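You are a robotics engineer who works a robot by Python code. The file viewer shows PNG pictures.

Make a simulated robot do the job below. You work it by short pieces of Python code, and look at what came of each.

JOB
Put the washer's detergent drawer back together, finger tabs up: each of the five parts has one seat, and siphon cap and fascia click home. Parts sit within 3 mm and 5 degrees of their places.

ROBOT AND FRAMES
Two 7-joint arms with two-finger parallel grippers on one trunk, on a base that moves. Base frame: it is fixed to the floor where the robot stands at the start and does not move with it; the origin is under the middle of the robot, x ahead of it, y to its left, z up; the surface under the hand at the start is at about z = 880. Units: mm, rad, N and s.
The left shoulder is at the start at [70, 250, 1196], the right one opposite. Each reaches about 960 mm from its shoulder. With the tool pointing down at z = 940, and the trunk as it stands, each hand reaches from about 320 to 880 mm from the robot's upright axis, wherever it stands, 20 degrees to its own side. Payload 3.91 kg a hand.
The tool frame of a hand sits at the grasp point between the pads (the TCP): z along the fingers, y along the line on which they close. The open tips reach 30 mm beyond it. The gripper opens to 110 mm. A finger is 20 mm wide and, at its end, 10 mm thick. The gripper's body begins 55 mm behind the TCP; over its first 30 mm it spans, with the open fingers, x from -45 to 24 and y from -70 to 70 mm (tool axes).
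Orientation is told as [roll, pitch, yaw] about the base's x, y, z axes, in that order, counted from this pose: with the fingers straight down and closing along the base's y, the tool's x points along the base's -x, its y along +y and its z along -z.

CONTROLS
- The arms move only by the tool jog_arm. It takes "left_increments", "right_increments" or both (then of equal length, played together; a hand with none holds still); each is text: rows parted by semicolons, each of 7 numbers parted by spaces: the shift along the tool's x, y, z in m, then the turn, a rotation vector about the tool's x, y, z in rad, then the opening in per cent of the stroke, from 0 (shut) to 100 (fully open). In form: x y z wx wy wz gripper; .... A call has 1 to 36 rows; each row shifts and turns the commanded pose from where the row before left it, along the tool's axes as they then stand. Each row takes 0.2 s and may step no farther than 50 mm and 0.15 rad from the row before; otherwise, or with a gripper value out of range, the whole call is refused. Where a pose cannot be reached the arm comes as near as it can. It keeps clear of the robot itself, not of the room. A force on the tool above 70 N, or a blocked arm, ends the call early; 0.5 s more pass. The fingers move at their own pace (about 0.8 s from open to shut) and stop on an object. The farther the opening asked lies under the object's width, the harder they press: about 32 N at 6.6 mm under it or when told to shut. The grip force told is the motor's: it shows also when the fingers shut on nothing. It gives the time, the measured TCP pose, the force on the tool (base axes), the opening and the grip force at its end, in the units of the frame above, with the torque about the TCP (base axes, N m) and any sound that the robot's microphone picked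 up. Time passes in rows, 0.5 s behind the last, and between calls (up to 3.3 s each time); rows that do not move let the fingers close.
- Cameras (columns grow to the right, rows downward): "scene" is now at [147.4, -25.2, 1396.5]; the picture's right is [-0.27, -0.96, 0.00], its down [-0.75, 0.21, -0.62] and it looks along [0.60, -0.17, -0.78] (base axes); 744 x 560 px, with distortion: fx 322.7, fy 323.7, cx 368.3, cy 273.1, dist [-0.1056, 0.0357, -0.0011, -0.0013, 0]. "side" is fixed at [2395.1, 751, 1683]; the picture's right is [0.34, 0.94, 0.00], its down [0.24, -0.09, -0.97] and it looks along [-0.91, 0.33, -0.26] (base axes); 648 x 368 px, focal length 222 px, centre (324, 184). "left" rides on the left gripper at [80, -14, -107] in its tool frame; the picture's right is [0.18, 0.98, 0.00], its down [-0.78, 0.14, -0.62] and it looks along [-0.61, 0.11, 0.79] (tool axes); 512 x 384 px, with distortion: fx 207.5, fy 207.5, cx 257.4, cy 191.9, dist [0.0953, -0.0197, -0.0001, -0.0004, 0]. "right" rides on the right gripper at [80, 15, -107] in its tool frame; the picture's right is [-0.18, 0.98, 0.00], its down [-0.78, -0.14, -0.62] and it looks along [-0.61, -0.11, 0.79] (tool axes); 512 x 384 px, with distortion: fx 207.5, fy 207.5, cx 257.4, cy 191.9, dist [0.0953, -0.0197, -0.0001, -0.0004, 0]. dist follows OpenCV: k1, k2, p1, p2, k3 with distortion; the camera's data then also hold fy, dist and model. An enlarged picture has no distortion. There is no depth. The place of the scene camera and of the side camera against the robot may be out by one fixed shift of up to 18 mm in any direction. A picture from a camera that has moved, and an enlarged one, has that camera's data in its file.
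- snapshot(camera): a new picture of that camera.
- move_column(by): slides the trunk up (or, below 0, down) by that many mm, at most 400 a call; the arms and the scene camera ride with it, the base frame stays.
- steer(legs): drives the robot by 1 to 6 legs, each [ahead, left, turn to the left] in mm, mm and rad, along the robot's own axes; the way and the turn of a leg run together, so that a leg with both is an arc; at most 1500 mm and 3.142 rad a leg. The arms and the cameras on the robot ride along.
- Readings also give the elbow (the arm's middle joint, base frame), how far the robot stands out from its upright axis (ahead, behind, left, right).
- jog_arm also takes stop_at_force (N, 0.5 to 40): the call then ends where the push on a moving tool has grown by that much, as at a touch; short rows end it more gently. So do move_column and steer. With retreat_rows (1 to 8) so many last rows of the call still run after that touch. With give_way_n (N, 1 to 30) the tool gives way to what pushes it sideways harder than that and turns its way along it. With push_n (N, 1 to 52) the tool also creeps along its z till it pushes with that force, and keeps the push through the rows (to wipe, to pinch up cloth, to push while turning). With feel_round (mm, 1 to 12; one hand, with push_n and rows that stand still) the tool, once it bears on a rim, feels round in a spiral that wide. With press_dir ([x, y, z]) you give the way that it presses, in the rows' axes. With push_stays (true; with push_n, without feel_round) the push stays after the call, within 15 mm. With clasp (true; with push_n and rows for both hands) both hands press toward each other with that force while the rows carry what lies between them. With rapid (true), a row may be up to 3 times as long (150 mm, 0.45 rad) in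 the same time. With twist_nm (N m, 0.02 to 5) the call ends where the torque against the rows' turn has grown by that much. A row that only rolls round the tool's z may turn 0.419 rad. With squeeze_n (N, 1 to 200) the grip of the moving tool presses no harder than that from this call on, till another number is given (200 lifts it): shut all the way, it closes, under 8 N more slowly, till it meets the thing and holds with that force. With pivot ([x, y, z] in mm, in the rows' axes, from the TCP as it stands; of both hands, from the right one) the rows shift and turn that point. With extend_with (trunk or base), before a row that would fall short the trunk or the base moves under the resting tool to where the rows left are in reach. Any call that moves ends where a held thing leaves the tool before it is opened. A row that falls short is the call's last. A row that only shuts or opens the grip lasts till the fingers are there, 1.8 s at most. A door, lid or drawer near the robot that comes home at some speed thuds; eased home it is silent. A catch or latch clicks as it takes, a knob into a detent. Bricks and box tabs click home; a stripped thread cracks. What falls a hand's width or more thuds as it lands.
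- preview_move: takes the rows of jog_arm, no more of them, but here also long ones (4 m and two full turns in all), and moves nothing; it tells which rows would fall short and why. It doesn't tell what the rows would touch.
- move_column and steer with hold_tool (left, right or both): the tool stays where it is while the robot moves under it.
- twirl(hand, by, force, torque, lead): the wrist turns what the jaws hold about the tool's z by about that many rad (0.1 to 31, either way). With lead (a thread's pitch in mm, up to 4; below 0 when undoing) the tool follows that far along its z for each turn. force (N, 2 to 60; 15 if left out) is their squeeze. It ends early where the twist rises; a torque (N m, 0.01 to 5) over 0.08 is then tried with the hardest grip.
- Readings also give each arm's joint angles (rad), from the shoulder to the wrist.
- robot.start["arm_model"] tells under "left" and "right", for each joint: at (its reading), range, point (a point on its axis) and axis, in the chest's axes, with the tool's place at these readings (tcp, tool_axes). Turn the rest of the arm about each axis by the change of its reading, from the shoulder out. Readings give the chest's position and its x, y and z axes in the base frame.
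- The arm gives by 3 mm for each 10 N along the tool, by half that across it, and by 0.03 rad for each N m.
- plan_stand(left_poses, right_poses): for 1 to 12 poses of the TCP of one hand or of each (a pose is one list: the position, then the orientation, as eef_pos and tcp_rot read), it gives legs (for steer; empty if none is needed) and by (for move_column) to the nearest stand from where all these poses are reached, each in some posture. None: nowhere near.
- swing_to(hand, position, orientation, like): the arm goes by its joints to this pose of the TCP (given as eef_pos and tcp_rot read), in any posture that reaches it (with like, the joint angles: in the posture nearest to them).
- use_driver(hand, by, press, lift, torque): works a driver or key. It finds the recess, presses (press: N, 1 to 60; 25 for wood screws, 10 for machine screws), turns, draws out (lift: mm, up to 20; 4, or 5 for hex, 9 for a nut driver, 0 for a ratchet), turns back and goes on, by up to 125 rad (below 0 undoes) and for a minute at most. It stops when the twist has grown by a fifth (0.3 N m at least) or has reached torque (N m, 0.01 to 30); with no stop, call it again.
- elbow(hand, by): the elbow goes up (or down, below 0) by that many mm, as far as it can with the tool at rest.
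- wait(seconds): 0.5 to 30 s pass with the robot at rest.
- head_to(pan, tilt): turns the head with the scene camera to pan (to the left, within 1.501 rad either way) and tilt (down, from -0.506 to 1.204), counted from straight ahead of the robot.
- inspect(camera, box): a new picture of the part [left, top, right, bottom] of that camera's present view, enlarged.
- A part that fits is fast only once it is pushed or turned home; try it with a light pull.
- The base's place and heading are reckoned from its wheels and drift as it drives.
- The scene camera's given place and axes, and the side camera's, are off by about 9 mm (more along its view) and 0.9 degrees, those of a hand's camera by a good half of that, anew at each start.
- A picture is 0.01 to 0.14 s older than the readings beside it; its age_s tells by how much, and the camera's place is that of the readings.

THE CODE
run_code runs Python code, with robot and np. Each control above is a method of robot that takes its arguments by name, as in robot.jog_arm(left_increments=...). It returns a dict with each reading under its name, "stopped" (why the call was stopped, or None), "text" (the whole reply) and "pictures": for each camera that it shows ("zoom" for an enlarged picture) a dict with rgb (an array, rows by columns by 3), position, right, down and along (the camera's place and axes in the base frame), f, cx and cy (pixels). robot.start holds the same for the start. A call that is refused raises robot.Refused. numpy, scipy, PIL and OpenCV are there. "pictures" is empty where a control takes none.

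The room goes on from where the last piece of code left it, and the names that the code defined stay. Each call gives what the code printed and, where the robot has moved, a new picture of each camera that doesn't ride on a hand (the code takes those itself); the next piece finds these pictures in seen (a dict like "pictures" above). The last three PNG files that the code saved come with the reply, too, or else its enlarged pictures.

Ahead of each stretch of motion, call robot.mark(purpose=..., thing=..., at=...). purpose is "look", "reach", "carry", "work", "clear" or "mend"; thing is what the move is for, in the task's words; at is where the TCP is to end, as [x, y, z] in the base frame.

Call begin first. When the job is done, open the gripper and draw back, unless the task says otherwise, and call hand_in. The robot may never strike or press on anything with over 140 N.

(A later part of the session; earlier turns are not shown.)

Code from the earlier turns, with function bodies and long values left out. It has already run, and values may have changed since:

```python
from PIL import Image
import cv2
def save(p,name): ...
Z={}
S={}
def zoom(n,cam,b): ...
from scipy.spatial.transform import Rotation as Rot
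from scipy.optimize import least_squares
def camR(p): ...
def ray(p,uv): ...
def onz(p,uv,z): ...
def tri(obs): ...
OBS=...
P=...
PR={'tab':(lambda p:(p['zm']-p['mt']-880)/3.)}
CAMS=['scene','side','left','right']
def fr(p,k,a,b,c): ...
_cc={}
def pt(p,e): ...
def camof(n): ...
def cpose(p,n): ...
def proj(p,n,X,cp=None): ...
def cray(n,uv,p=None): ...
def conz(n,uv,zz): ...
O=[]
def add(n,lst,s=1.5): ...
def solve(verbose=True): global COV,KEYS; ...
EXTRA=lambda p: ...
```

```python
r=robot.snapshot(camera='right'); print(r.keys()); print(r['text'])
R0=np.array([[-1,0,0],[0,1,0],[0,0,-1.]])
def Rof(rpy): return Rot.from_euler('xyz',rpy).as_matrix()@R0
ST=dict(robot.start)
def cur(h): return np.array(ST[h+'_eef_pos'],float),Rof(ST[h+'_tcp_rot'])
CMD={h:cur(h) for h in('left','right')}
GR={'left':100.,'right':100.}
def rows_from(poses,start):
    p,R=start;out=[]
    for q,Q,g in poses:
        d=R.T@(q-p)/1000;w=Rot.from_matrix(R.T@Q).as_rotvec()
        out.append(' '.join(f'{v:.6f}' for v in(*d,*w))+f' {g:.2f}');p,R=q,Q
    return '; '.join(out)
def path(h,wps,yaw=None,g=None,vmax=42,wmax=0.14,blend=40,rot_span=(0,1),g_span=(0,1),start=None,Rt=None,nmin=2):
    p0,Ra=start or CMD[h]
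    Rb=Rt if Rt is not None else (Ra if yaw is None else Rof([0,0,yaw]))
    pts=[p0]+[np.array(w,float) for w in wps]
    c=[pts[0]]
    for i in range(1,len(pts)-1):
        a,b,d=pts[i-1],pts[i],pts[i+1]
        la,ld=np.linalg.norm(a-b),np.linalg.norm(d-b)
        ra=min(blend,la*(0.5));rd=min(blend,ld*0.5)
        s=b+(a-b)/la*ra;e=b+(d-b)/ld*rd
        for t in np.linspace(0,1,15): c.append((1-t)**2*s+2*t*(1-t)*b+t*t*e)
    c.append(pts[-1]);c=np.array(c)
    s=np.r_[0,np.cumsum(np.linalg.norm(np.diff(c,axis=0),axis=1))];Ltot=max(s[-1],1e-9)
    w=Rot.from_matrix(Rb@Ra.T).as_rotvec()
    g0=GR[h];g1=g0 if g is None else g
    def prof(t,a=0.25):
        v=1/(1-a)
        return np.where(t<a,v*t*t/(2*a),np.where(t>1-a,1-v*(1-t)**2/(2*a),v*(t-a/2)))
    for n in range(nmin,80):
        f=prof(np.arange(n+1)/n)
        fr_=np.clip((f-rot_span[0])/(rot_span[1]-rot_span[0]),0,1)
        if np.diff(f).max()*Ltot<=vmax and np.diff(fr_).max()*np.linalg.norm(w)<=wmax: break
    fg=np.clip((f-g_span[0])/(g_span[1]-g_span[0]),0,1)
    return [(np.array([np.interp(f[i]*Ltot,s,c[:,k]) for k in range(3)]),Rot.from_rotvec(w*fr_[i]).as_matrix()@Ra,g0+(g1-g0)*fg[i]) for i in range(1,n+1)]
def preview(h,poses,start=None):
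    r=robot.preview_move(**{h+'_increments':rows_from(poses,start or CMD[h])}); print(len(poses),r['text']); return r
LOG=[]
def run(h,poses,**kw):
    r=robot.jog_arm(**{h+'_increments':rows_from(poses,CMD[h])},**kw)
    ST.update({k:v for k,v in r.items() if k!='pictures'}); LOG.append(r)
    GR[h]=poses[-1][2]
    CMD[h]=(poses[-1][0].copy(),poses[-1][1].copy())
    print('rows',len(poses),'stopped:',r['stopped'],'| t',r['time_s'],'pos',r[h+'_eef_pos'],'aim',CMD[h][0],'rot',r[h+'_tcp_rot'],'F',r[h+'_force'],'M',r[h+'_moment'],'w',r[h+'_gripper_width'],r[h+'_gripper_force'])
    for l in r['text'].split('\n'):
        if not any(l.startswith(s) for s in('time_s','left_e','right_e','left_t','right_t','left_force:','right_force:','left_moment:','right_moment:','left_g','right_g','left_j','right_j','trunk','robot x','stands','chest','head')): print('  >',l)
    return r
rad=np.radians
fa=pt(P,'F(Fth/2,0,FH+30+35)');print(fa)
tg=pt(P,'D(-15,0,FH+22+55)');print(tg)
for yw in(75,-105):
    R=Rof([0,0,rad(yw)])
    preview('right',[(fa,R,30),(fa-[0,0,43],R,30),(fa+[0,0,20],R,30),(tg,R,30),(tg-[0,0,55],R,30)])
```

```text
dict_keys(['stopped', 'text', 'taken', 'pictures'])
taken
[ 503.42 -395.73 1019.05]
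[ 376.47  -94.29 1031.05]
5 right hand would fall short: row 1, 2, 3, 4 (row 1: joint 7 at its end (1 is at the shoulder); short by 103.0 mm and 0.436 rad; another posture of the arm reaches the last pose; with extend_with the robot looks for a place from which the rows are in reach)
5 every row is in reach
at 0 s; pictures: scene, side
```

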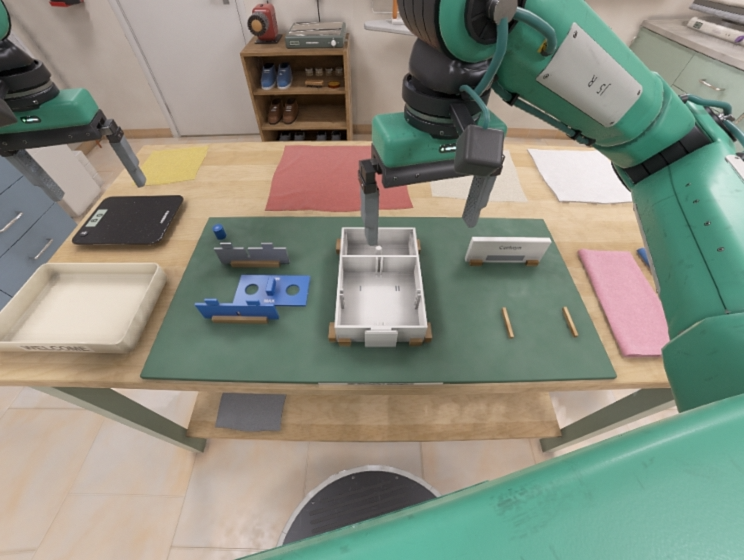

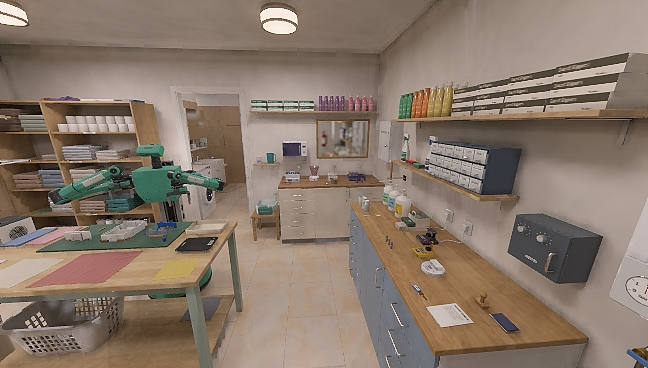

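```python
def zoom(n,cam,b,sv=True):
    r=robot.inspect(camera=cam,box=[int(round(v)) for v in b])
    Z[n]=r['pictures']['zoom']; Z[n]['st']={k:v for k,v in ST.items() if k not in('pictures','text')}
    if sv: save(Z[n],n+'.png')
    return Z[n]
def montage(names,fn,cols=2,scale=1):
    ims=[Z[n]['rgb'] for n in names];h=max(i.shape[0] for i in ims);w=max(i.shape[1] for i in ims)
    M=np.zeros((h*((len(ims)+cols-1)//cols),w*cols,3),np.uint8)
    for k,i in enumerate(ims): M[(k//cols)*h:(k//cols)*h+i.shape[0],(k%cols)*w:(k%cols)*w+i.shape[1]]=i
    Image.fromarray(M).save(fn)
zoom('r_f0a','right',[155,150,235,210],0);zoom('r_f0b','right',[320,120,400,180],0)
zoom('l_f0a','left',[130,130,210,190],0);zoom('l_f0b','left',[305,155,385,215],0)
montage(['r_f0a','r_f0b','l_f0a','l_f0b'],'m.png')
zoom('s_f0','scene',[350,150,500,260])
zoom('side_f0','side',[40,165,240,260]);
```

```text
at 0 s; pictures: m.png, s_f0.png, side_f0.png
```

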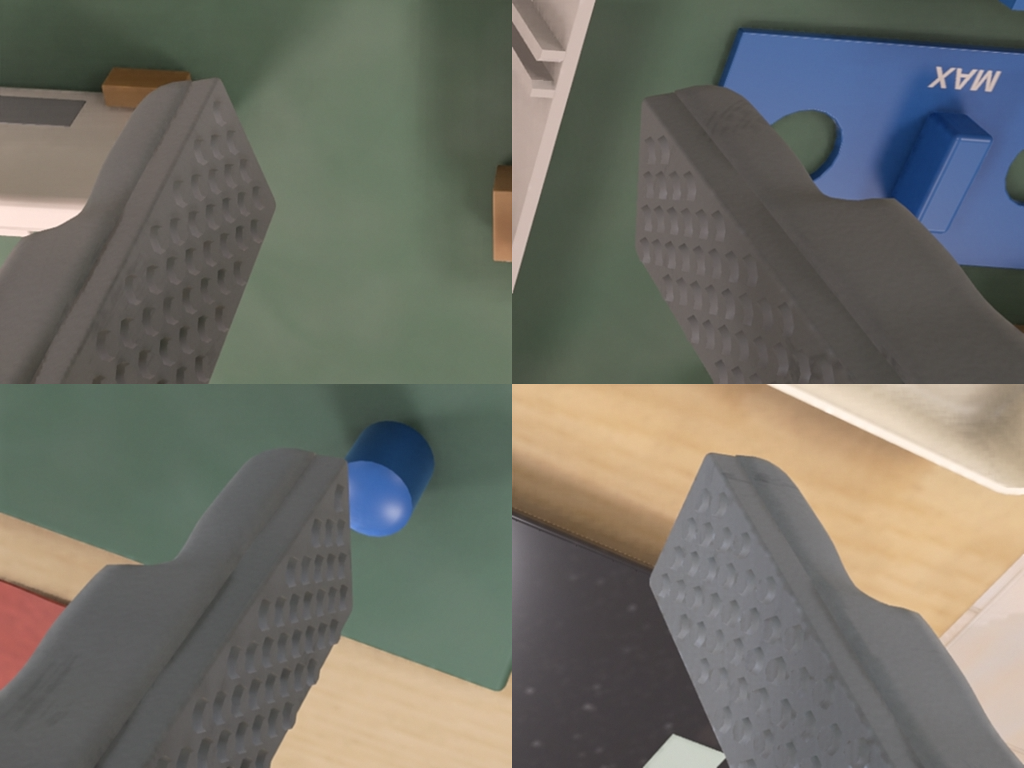

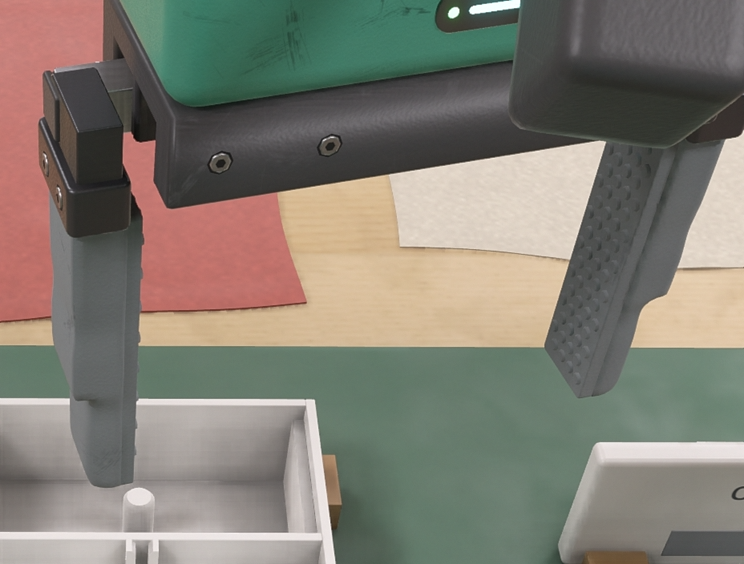

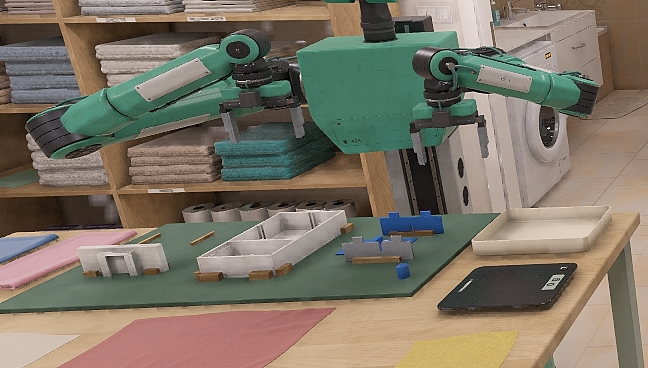

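```python
for n in Z:
    if 'st' not in Z[n]: Z[n]['st']={k:v for k,v in ST.items() if k not in('pictures','text')}
def toolpose(n,h):
    s=Z[n]['st']; return np.array(s[h+'_eef_pos'],float),Rof(s[h+'_tcp_rot'])
for n,h in(('r_f0a','right'),('l_f0a','left')):
    p,R=toolpose(n,h); print(h,R.T@(Z[n]['position']-p)); print(np.round(R.T@camR(Z[n]),4).tolist())
_tp={}
def T(n,h,x,y,z):
    if (n,h) not in _tp: _tp[n,h]=toolpose(n,h)
    p,R=_tp[n,h]; return p+R@np.array([x,y,z])
EXTRA=lambda p:{'T':T}
def pt(p,e):
    return eval(e,{'np':np,**{k:(lambda a,b,c,k=k:fr(p,k,a,b,c)) for k in 'DGBCF'},'V':lambda *a:np.array(a,float),**EXTRA(p)},dict(p))
P.update(fw=10,fz=30,fo=0)
PR['fing']=lambda p:[(p['fw']-10)/0.7,(p['fz']-30)/0.5,p['fo']/0.5]
def fing(n,h,lst,s=3):
    w=Z[n]['st'][h+'_gripper_width']/2
    add(n,[(f'T("{n}","{h}",{sx}*fw,{sy}*({w}+fo),fz)',uv) for sx,sy,uv in lst],s)
fing('r_f0a','right',[(1,-1,(219,78)),(-1,-1,(276,205))])
fing('r_f0b','right',[(1,1,(129,97)),(-1,1,(124,249))])
fing('l_f0a','left',[(1,-1,(346,73)),(-1,-1,(353,226))])
fing('l_f0b','left',[(1,1,(196,69)),(-1,1,(137,196))])
fing('s_f0','right',[(1,-1,(579,398)),(-1,-1,(544,347)),(1,1,(133,484))],4)
solve()
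```

```text
right [  79.2    14.69 -107.03]
[[-0.1801, -0.7745, -0.6064], [0.9837, -0.1415, -0.1114], [0.0005, -0.6166, 0.7873]]
left [  79.71  -15.85 -108.84]
[[0.177, -0.7784, -0.6023], [0.9842, 0.1392, 0.1094], [-0.0013, -0.6121, 0.7908]]
cost 30.2107790323683 131
zm=890.28(1.5); mt=11.49(1.6); Dx=390.74(0.9); Dy=-100.00(0.5); Dt=-14.82(0.1); L=228.11(0.8); W=147.67(0.5); H=48.98(0.5); t=3.89(0.2); am=149.33(0.5); fl=3.27(0.5); ag=69.17(0.3); ap=188.40(3.6); hp=31.62(3.9); gd=6.03(0.2); gw=6.29(0.1); Tw=26.04(0.1); Td=9.38(0.3); Th=45.56(0.6); Tc=2.54(0.2); Tb=5.52(0.2); Tn=18.57(0.3); Gx=624.46(1.3); Gy=100.00(0.8); Gt=-14.80(0.2); GL=72.08(0.2); GH=44.60(0.5); Gth=1.72(0.2); Gs=7.49(0.4); Gt1=43.60(0.4); Gt2=-37.59(0.4); Gtw=10.94(0.2); Gth2=13.54(0.4); Bx=497.94(1.2); By=130.83(0.8); Bt=-14.87(0.2); BL=69.69(0.3); BH=44.51(0.6); Bth=1.75(0.2); Bt1=35.98(0.2); Btw=11.32(0.2); Bth2=13.18(0.5); Cx=545.65(1.2); Cy=70.83(0.7); Ct=-15.30(0.3); CL=69.30(0.3); CW=34.58(0.4); Cth=2.90(0.6); Ckl=15.19(0.3); Ckw=5.62(0.2); Ckh=20.73(0.7); Cho=40.11(0.4); Kx=725.08(1.7); Ky=172.69(1.0); KH=25.81(1.0); Fx=497.60(1.4); Fy=-396.99(1.3); Ft=-15.32(0.3); FL=79.37(0.5); FH=63.66(0.8); Fth=10.62(0.8); Fcw=33.60(0.5); Fcd=9.52(0.6); Fch=54.23(0.8); Fiw=19.32(0.8); mx=798.91(2.0); my=204.22(1.2); scene0=-11.27(1.0); scene1=-0.11(1.4); scene2=5.22(1.4); scene3=-2.14(2.9); scene4=-9.09(1.9); scene5=-14.08(1.9); side0=0.53(5.3); side1=4.97(6.7); side2=0.62(7.2); side3=-9.11(3.6); side4=-3.65(2.8); side5=0.10(1.7); left0=-0.80(0.8); left1=0.17(0.8); left2=0.30(1.2); left3=4.87(4.8); left4=-2.01(4.1); left5=2.91(2.4); right0=-2.69(0.5); right1=1.68(0.7); right2=-2.24(1.2); right3=-6.20(3.1); right4=-11.79(2.6); right5=7.49(2.1); fw=9.63(0.2); fz=30.00(0.5); fo=0.38(0.4)
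at 0 s; pictures: none, as the robot has not moved
```

```python
fa=pt(P,'F(Fth/2,0,FH+30+30)')
robot.mark(purpose='reach',thing='fascia',at=list(pt(P,'F(Fth/2,0,FH+22)')))
ps=path('right',[fa+[0,0,45],fa],yaw=P['Ft']-np.pi/2,g=26,rot_span=(0,0.92),g_span=(0.1,0.8))
preview('right',ps)
r=run('right',ps)
print(r['text']); print(r['pictures'].keys())
def snap(n,cam):
    r=robot.snapshot(camera=cam);S[n]=r['pictures'][cam]
    Image.fromarray(S[n]['rgb']).resize((1024,768),Image.LANCZOS).save(n+'.png')
    if cam in('left','right'):
        p,R=cur(cam);print('mount',R.T@(S[n]['position']-p),np.round(R.T@camR(S[n]),4).tolist())
snap('r1','right')
```

```text
20 every row is in reach
rows 20 stopped: None | t 5.2 pos [501.9, -400.0, 1014.9] aim [ 502.72 -398.39 1013.95] rot [0.006, 0.003, -1.837] F [-0.1, -0.1, -0.8] M [0.03, -0.02, 0.04] w 28.9 0.0
  > right joints allow a turn about the tool's z of: [3.491, -2.269]
time_s: 5.2
left_eef_pos: [624.8, 275.9, 1141.2]
left_tcp_rot: [-0.001, -0.002, 0.002]
left_force: [-0.7, 0.4, -0.4]
left_moment: [-0.01, -0.02, -0.02]
left_gripper_width: 110.1
left_gripper_force: 0.0
left_joint angles: [1.477, 0.74, -1.065, 1.588, 1.501, -2.014, 0.817]
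left_elbow: [376.2, 508.6, 1176.1]
right_eef_pos: [501.9, -400.0, 1014.9]
right_tcp_rot: [0.006, 0.003, -1.837]
right_force: [-0.1, -0.1, -0.8]
right_moment: [0.03, -0.02, 0.04]
right_gripper_width: 28.9
right_gripper_force: 0.0
right_joint angles: [1.557, 1.278, -1.52, 1.995, -1.564, 1.599, -0.586]
right_elbow: [203.8, -628.6, 1191.8]
right joints allow a turn about the tool's z of: [3.491, -2.269]
trunk travel left (down, up): [-631.0, 309.0]
robot x, y, heading: [0.3, -0.8, -0.002]
stands out: [683.0, 290.0, 592.0, 702.0]
chest position: [4.5, -0.7, 1194.9]
chest axes: [[1.0, 0.0, -0.0037], [0.0, 1.0, 0.0005], [0.0037, -0.0005, 1.0]]
head pan, tilt: [-0.272, 0.892]
dict_keys([])
mount [  81.92   16.32 -106.06] [[-0.1806, -0.7744, -0.6064], [0.9836, -0.1415, -0.1122], [0.0011, -0.6167, 0.7872]]
at 5 s; pictures: scene, side, r1.png
```

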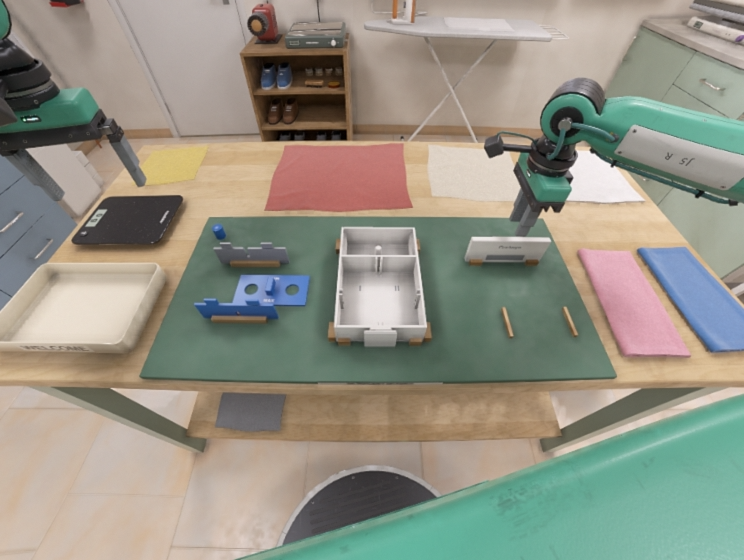

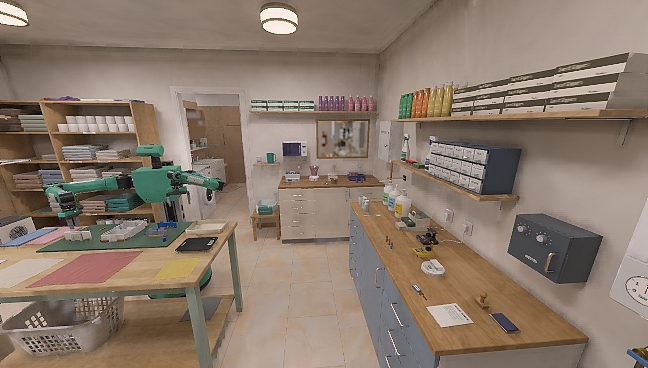

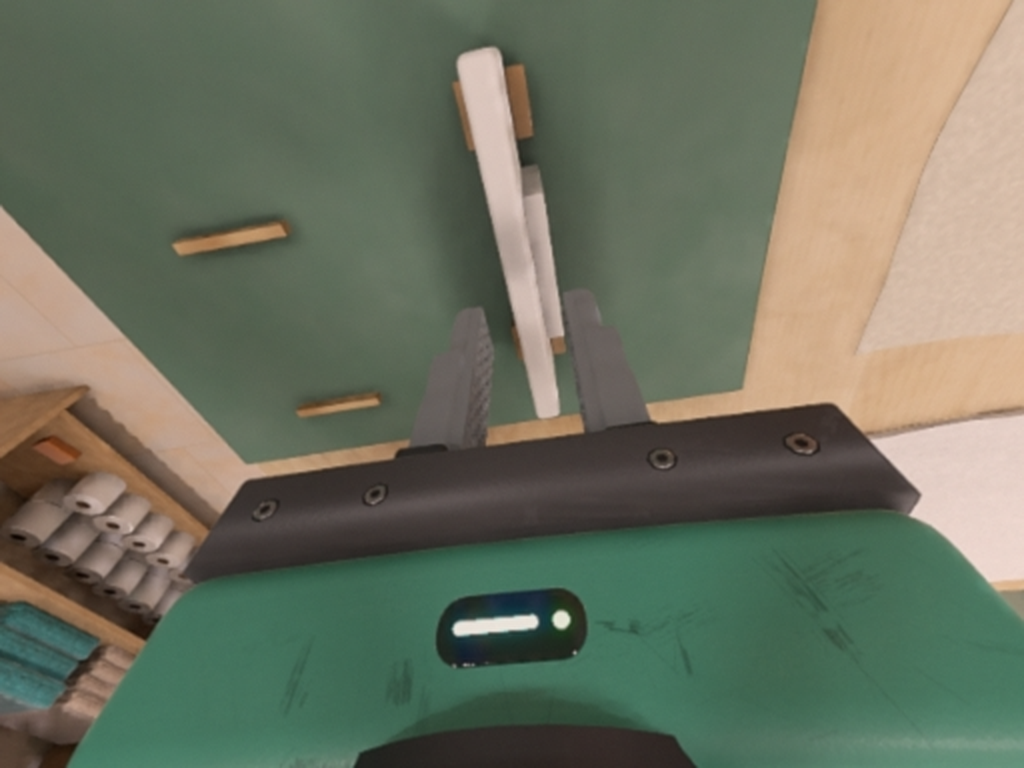

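```python
for c in('left','scene','right'):
    for i in range(2):
        q=robot.snapshot(camera=c)['pictures'][c];print(c,q['position'].tolist(),q['right'].tolist(),q['along'].tolist())
zoom('r_1a','right',[205,15,305,105],0);zoom('r_1b','right',[215,135,315,215],0)
montage(['r_1a','r_1b'],'m.png')
zoom('s_1','scene',[455,190,565,272])
zoom('side_1','side',[58,214,102,249]);
```

```text
left [546.3, 261.3, 1249.8] [-0.1788, 0.9839, 0.0024] [0.6032, 0.1115, -0.7897]
left [546.3, 261.3, 1249.8] [-0.1788, 0.9839, 0.0024] [0.6032, 0.1115, -0.7897]
scene [147.0, -26.4, 1395.9] [-0.2697, -0.9629, 0.0005] [0.6017, -0.169, -0.7807]
scene [147.0, -26.4, 1395.9] [-0.2697, -0.9629, 0.0005] [0.6017, -0.169, -0.7807]
right [538.5, -325.4, 1121.3] [0.9014, -0.433, 0.0043] [-0.2626, -0.5544, -0.7897]
right [538.5, -325.4, 1121.3] [0.9014, -0.433, 0.0043] [-0.2626, -0.5544, -0.7897]
at 5 s; pictures: m.png, s_1.png, side_1.png
```

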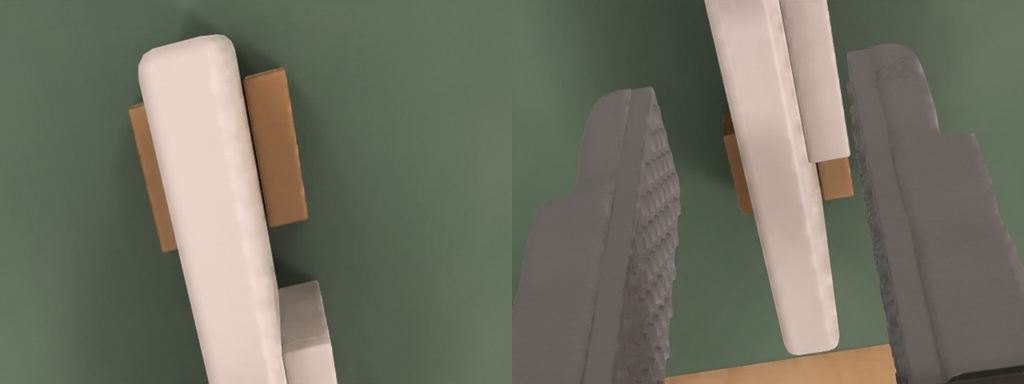

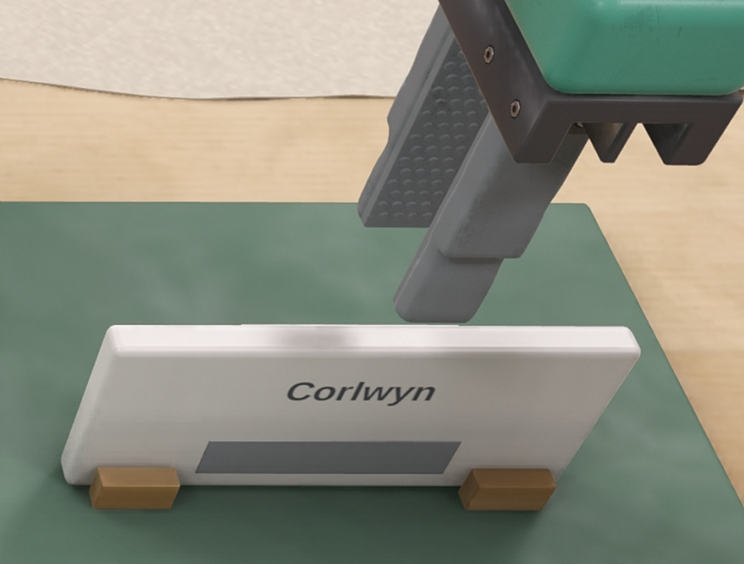

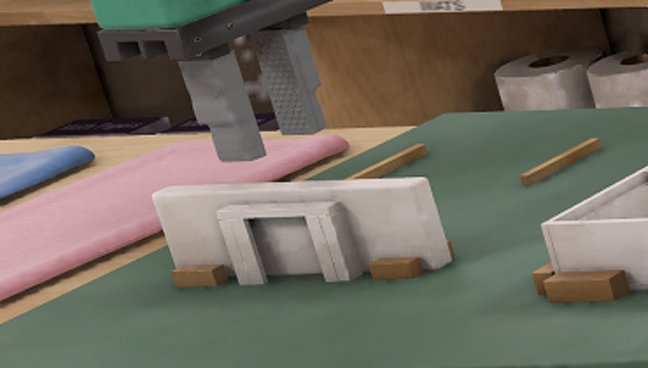

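```python
def orth(M):
    u,s,vt=np.linalg.svd(np.array(M));return u@vt
MNT={'right':(np.array([80.,15,-107]),orth([[-0.1803,-0.7745,-0.6064],[0.9837,-0.1415,-0.1118],[0.0008,-0.6166,0.7873]])),
     'left':(np.array([80.,-14,-107]),orth([[0.177,-0.7784,-0.6021],[0.9842,0.1385,0.1102],[-0.0024,-0.6121,0.7908]]))}
FUSE={}
def sid(n): return 's%d'%round(Z[n]['st']['time_s']*10)
def fuse(n,h):
    k=(sid(n),h)
    if k not in FUSE:
        p,R=toolpose(n,h)
        for m in Z:
            if camof(m)==h and sid(m)==k[0]:
                Rc=camR(Z[m])@MNT[h][1].T; R=orth(R+Rc); p=(p+Z[m]['position']-R@MNT[h][0])/2; break
        FUSE[k]=(p,R)
    return FUSE[k]
def rv(w):
    return cv2.Rodrigues(np.array(w,float)/1000)[0]
def nui(p,k): 
    return np.array([p.get(f'{k}_{i}',0.) for i in range(6)])
def tpose(p,n,h):
    q,R=fuse(n,h);d=nui(p,sid(n)+h); return q+d[:3],rv(d[3:])@R
def cpose(p,n):
    z=Z[n];c=camof(n)
    if c in('left','right'):
        q,Q=tpose(p,n,c);o=q+Q@MNT[c][0];R=Q@MNT[c][1]
    else:
        if '_R' not in z: z['_R']=camR(z)
        o,R=np.array(z['position']),z['_R']
        if c=='scene':
            d=nui(p,sid(n)+'scene');o=o+d[:3];R=rv(d[3:])@R
    return o+R@np.array([p[f'{c}{i}'] for i in range(3)]), R@rv([p[f'{c}{i}'] for i in range(3,6)])
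def EXTRA(p):
    cache={}
    def T(n,h,x,y,z):
        k=(sid(n),h)
        if k not in cache: cache[k]=tpose(p,n,h)
        q,R=cache[k];return q+R@np.array([x,y,z])
    return {'T':T}
import re
NU=set()
def mknui():
    for n,e,uv,s in O:
        ks=[]
        if camof(n)!='side': ks.append(sid(n)+camof(n))
        m=re.match(r'T\("(\w+)","(\w+)"',e)
        if m: ks.append(sid(m[1])+m[2])
        for k in ks:
            if k not in NU:
                NU.add(k)
                for i in range(6): P[f'{k}_{i}']=0.
    PR['nu']=lambda p:np.concatenate([nui(p,k)/np.array([.6,.6,.6,1,1,1]) for k in sorted(NU)])
ANG=("Dt","Gt","Bt","Ct","Ft")
def solve(show=None):
    global COV,KEYS
    mknui()
    KEYS=list(P.keys()); x0=np.array([P[k] for k in KEYS],float)
    def res(x):
        p=dict(zip(KEYS,x.tolist())); r=[]; cps={}
        g={'np':np,**{k:(lambda a,b,c,k=k:fr(p,k,a,b,c)) for k in 'DGBCF'},'V':lambda *a:np.array(a,float),**EXTRA(p)}
        for n,e,uv,s in O:
            if n not in cps: cps[n]=cpose(p,n)
            if e not in _cc: _cc[e]=compile(e,'e','eval')
            o,R=cps[n];q=(eval(_cc[e],g,p)-o)@R;z=Z[n]
            r+=[(z['cx']+z['f']*q[0]/q[2]-uv[0])/s,(z['cy']+z['f']*q[1]/q[2]-uv[1])/s]
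        for c in CAMS:
            st,sr=(10,10) if c in('scene','side') else (3.5,6)
            r+=[p[f'{c}{i}']/st for i in range(3)]+[p[f'{c}{i}']/sr for i in range(3,6)]
        for f in PR.values(): r+=list(np.atleast_1d(f(p)))
        return np.r_[r,(x-x0)/100.]
    x=x0.copy()
    for it in range(5):
        r=res(x);J=np.array([(res(x+np.eye(len(x))[i]*1e-4)-r)/1e-4 for i in range(len(x))]).T if it<3 else J
        w=1/np.sqrt(np.sqrt(1+(r/2)**2)) if it>0 else np.ones(len(r)); w[2*len(O):]=1
        x=x-np.linalg.lstsq(J*w[:,None],r*w,rcond=None)[0]
    P.update(zip(KEYS,x.tolist())); COV=np.linalg.inv(J.T@J); sd=np.sqrt(np.diag(COV)); r=res(x)
    print('cost',(r**2).sum()/2,len(O)); print('; '.join(f'{k}={P[k]*(57.2958 if k in ANG else 1):.2f}({d*(57.3 if k in ANG else 1):.1f})' for k,d in zip(KEYS,sd) if '_' not in k and (show is None or re.match(show,k))))
    for i,(n,e,uv,sg) in enumerate(O):
        if np.hypot(*r[2*i:2*i+2])>2.2: print('  out',n,e,r[2*i:2*i+2]*sg)
add('r_1a',[('F(Fth+Fcd,Fcw,Fch)',(330,342)),('F(Fth+Fcd,Fcw,0)',(318,280)),('F(0,FL,FH-2)',(133,50)),('F(Fth,FL,FH-2)',(232,31))],2.5)
add('r_1b',[('F(Fth+Fcd,-Fcw,Fch)',(338,156)),('F(0,-FL+0.3,FH-1)',(274,357)),('F(Fth,-FL+0.3,FH-1.5)',(329,350))],2.5)
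fing('r_1b','right',[(1,-1,(141,86)),(-1,-1,(168,192)),(1,1,(335,53))],4)
O[-2]=O[-2][:3]+(15,)
add('s_1',[('F(Fth+Fcd,Fcw,Fch)',(242,324)),('F(Fth+Fcd,-Fcw,Fch)',(459,325))],1.5)
fing('s_1','right',[(1,1,(364,227))],2)
add('side_1',[('F(Fth+Fcd,-Fcw,Fch)',(217,209)),('F(Fth+Fcd,Fcw,Fch)',(327,206)),('F(Fth+Fcd,-Fcw,0)',(241,284)),('F(Fth+Fcd,Fcw,0)',(350,281))],2)
w=ST['right_gripper_width']/2
add('side_1',[(f'T("side_1","right",0,{w}+9,fz)',(236,161)),(f'T("side_1","right",0,-{w},fz)',(299,135))],2)
solve()
def intool(n,h,e):
    q,R=tpose(P,n,h);return R.T@(pt(P,e)-q)
print(tpose(P,'r_1a','right')[0],CMD['right'][0])
for e in['F(Fth/2,0,FH)','F(Fth/2,FL,FH)','F(Fth/2,-FL,FH)','F(Fth+Fcd,0,Fch)','F(Fth/2,0,0)']: print(e,intool('r_1a','right',e))
```

```text
cost 47.57112177206719 150
zm=891.32(1.0); mt=11.82(1.5); Dx=390.72(0.6); Dy=-100.41(0.6); Dt=-14.84(0.1); L=227.80(0.7); W=147.52(0.4); H=48.89(0.4); t=3.88(0.2); am=149.14(0.4); fl=3.22(0.5); ag=69.09(0.2); ap=188.07(3.5); hp=31.63(3.8); gd=6.02(0.2); gw=6.28(0.1); Tw=26.01(0.1); Td=9.40(0.3); Th=45.54(0.5); Tc=2.53(0.2); Tb=5.51(0.2); Tn=18.55(0.2); Gx=624.16(1.0); Gy=99.25(0.8); Gt=-14.82(0.2); GL=71.99(0.2); GH=44.55(0.4); Gth=1.72(0.2); Gs=7.48(0.4); Gt1=43.55(0.4); Gt2=-37.53(0.4); Gtw=10.93(0.2); Gth2=13.52(0.4); Bx=497.83(1.0); By=130.11(0.8); Bt=-14.89(0.2); BL=69.60(0.3); BH=44.49(0.6); Bth=1.74(0.2); Bt1=35.93(0.2); Btw=11.30(0.2); Bth2=13.17(0.5); Cx=545.45(0.9); Cy=70.16(0.7); Ct=-15.32(0.3); CL=69.21(0.3); CW=34.53(0.4); Cth=2.88(0.6); Ckl=15.17(0.3); Ckw=5.61(0.2); Ckh=20.70(0.7); Cho=40.06(0.4); Kx=724.75(1.5); Ky=171.85(1.0); KH=25.66(0.9); Fx=496.24(0.6); Fy=-396.83(0.6); Ft=-15.28(0.2); FL=79.34(0.3); FH=63.72(0.6); Fth=12.68(0.4); Fcw=33.64(0.2); Fcd=8.43(0.3); Fch=53.93(0.6); Fiw=19.28(0.8); mx=798.27(1.6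); my=203.24(1.2); scene0=-11.08(1.2); scene1=-0.86(1.5); scene2=5.07(1.3); scene3=-2.50(2.6); scene4=-8.58(1.8); scene5=-13.67(1.8); side0=-1.64(4.1); side1=5.18(6.0); side2=2.15(6.3); side3=-8.62(3.2); side4=-3.68(2.5); side5=0.05(1.5); left0=-2.84(0.7); left1=1.23(0.8); left2=-1.35(0.9); left3=4.82(4.4); left4=-1.90(4.0); left5=2.82(2.3); right0=-2.78(0.4); right1=2.57(0.6); right2=-1.88(0.8); right3=-4.64(2.6); right4=-12.07(2.1); right5=7.68(1.8); fw=9.64(0.1); fz=30.06(0.5); fo=0.48(0.2)
  out r_1a F(0,FL,FH-2) [5.68 1.51]
  out r_1a F(Fth,FL,FH-2) [-6.21 -1.34]
[ 502.92 -399.11 1014.16] [ 502.72 -398.39 1013.95]
F(Fth/2,0,FH) [ 0.26 -1.05 59.12]
F(Fth/2,FL,FH) [79.6  -1.03 59.37]
F(Fth/2,-FL,FH) [-79.08  -1.07  58.87]
F(Fth+Fcd,0,Fch) [ 0.23 13.66 69.  ]
F(Fth/2,0,0) [  0.06  -1.42 122.84]
at 5 s; pictures: none, as the robot has not moved
```

```python
p,R=CMD['right']
g=p+R@np.array([0.25,-1.05,38.1])
ps=path('right',[g],g=22,vmax=16)
ps+=[(ps[-1][0],ps[-1][1],0)]
r=run('right',ps)
zoom('r_2a','right',[190,0,320,100],0);zoom('r_2b','right',[215,100,315,240],0)
montage(['r_2a','r_2b'],'m.png')
zoom('s_2','scene',[455,190,565,272])
zoom('side_2','side',[58,214,102,249]);
```

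```text
rows 5 stopped: None | t 6.8 pos [502.0, -399.0, 977.2] aim [ 501.78 -397.87  975.85] rot [0.0, -0.004, -1.838] F [-1.6, 0.2, -0.2] M [0.01, -0.03, -0.05] w 11.9 32.3
  > right joints allow a turn about the tool's z of: [3.491, -2.269]
at 7 s; pictures: scene, side, m.png, s_2.png, side_2.png
```

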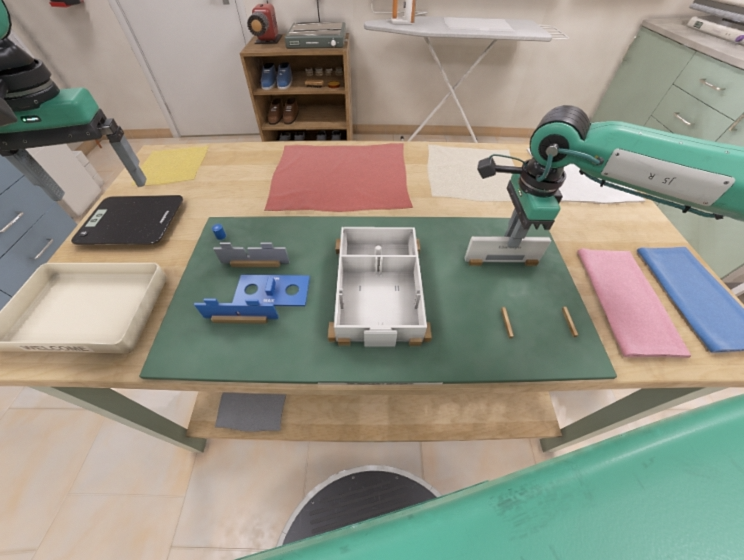

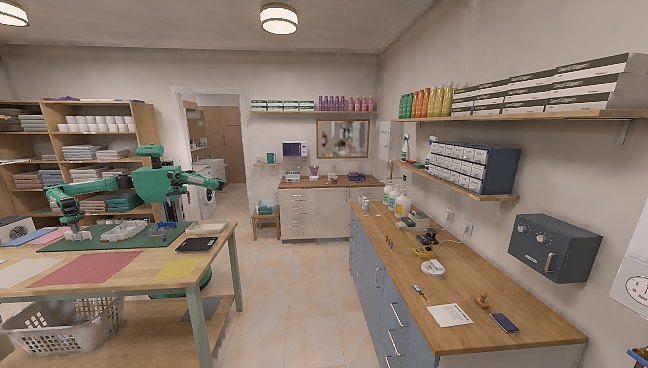

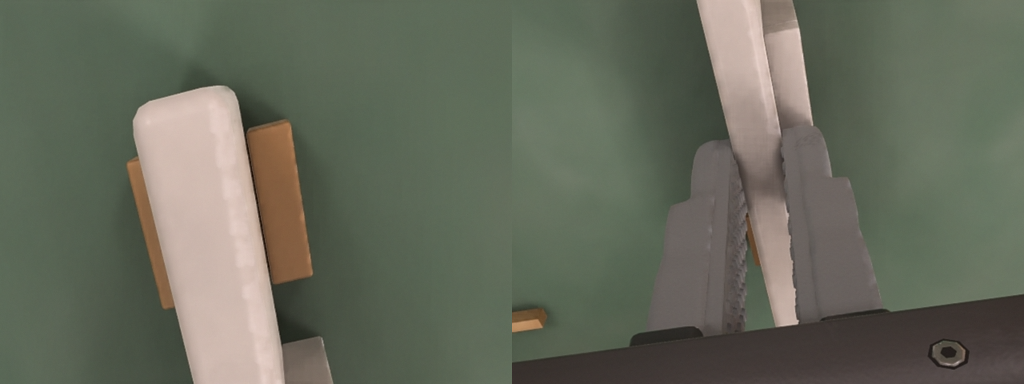

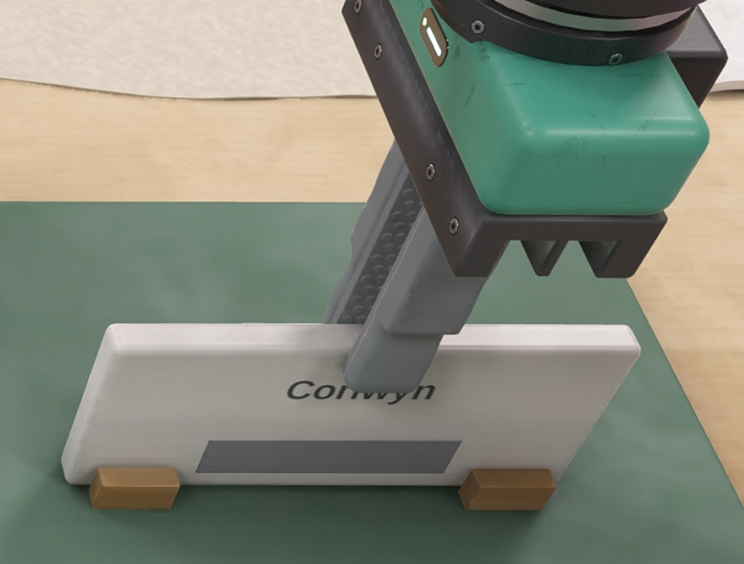

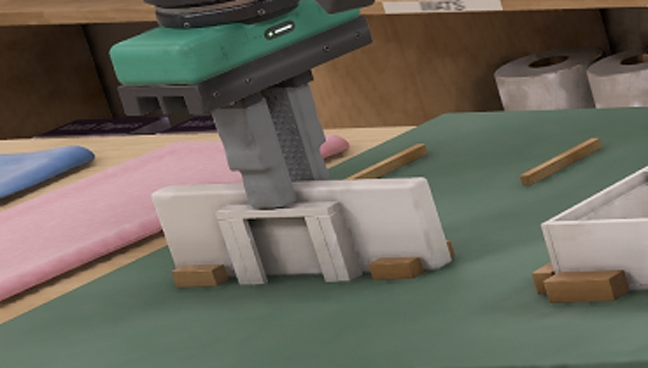

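```python
p,R=CMD['right'];zg=p[2]
tg=pt(P,'D(-15.6,0,0)');tg[2]=zg
robot.mark(purpose='carry',thing='fascia',at=list(tg))
ps=path('right',[p+[0,0,72],tg+[0,0,78],tg+[0,0,56]],yaw=P['Dt']-np.pi/2,vmax=36,blend=36)
preview('right',ps)
r=run('right',ps)
snap('r3','right')
zoom('s_3','scene',[325,290,440,372])
zoom('side_3','side',[110,200,165,240]);
```

```text
15 every row is in reach
rows 15 stopped: None | t 10.9 pos [375.7, -98.3, 1032.9] aim [ 375.64  -96.41 1031.85] rot [0.001, -0.002, -1.832] F [0.5, 0.1, -0.3] M [-0.04, 0.01, 0.0] w 11.9 32.1
  > right joints allow a turn about the tool's z of: [2.618, -3.316]
mount [  80.85   16.42 -105.65] [[-0.1767, -0.7772, -0.6039], [0.9843, -0.1391, -0.1089], [0.0006, -0.6137, 0.7896]]
at 11 s; pictures: scene, side, r3.png, s_3.png, side_3.png
```

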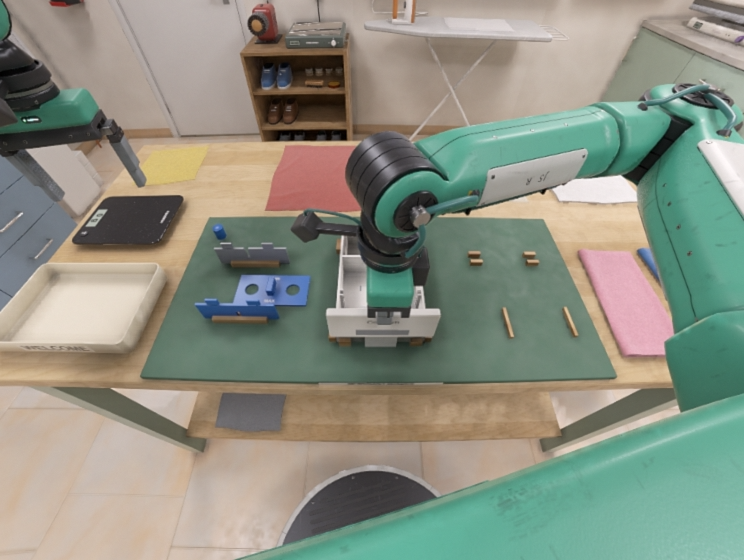

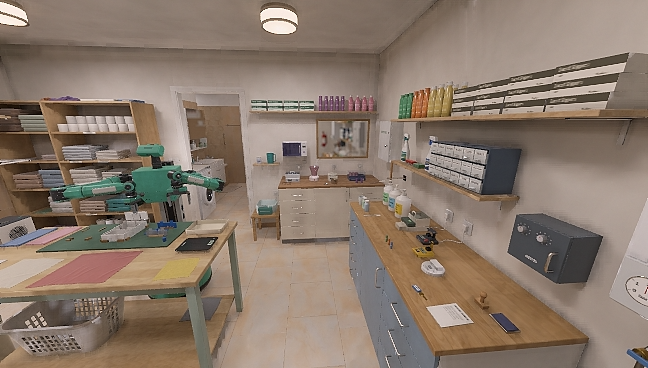

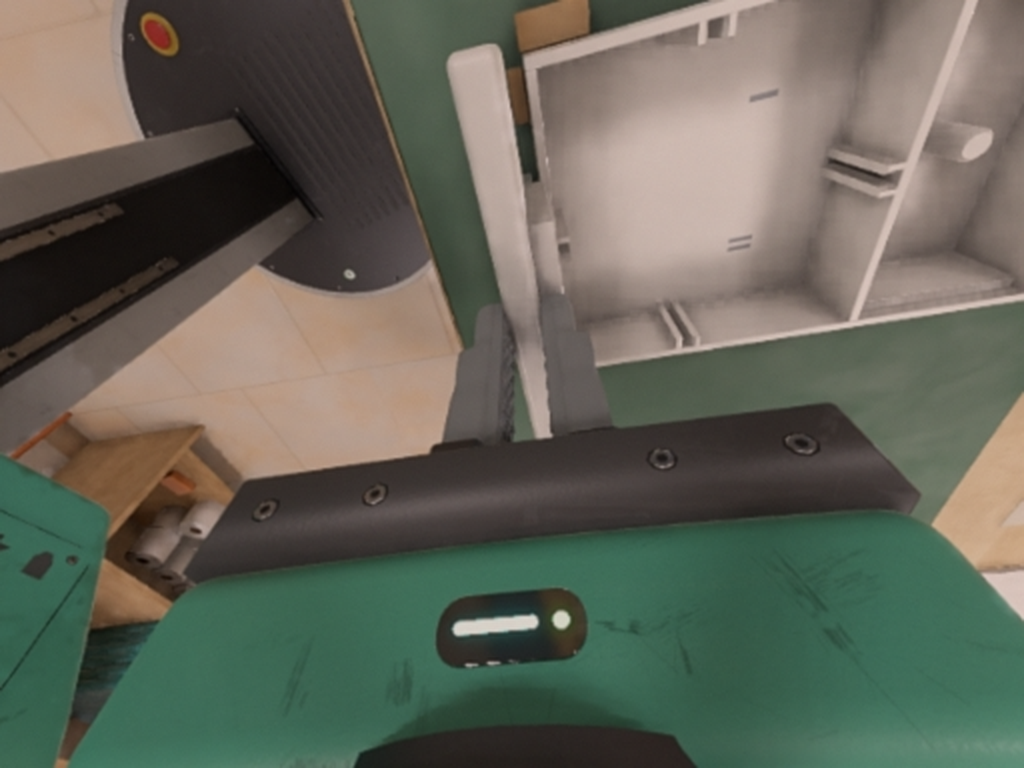

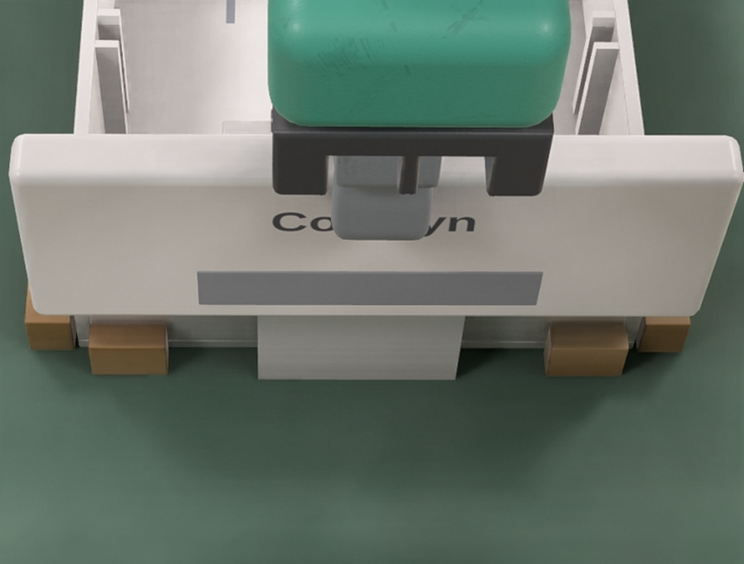

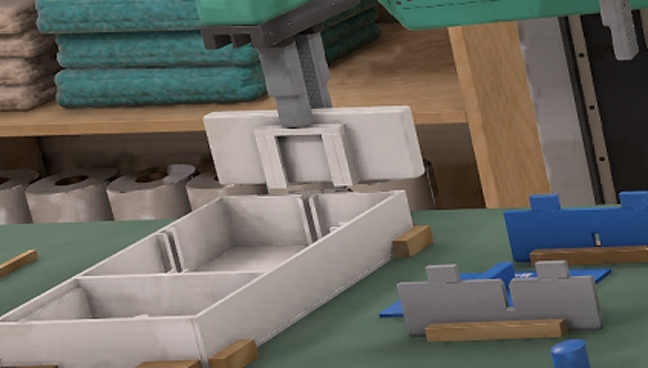

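```python
zoom('r_3a','right',[215,0,310,70],0);zoom('r_3b','right',[230,70,310,140],0)
zoom('r_3c','right',[400,40,510,125],0);zoom('r_3d','right',[315,105,450,200],0)
montage(['r_3a','r_3b','r_3c','r_3d'],'m.png')
zoom('r_3e','right',[325,0,405,60],1)
```

```text
at 11 s; pictures: m.png, r_3e.png
```

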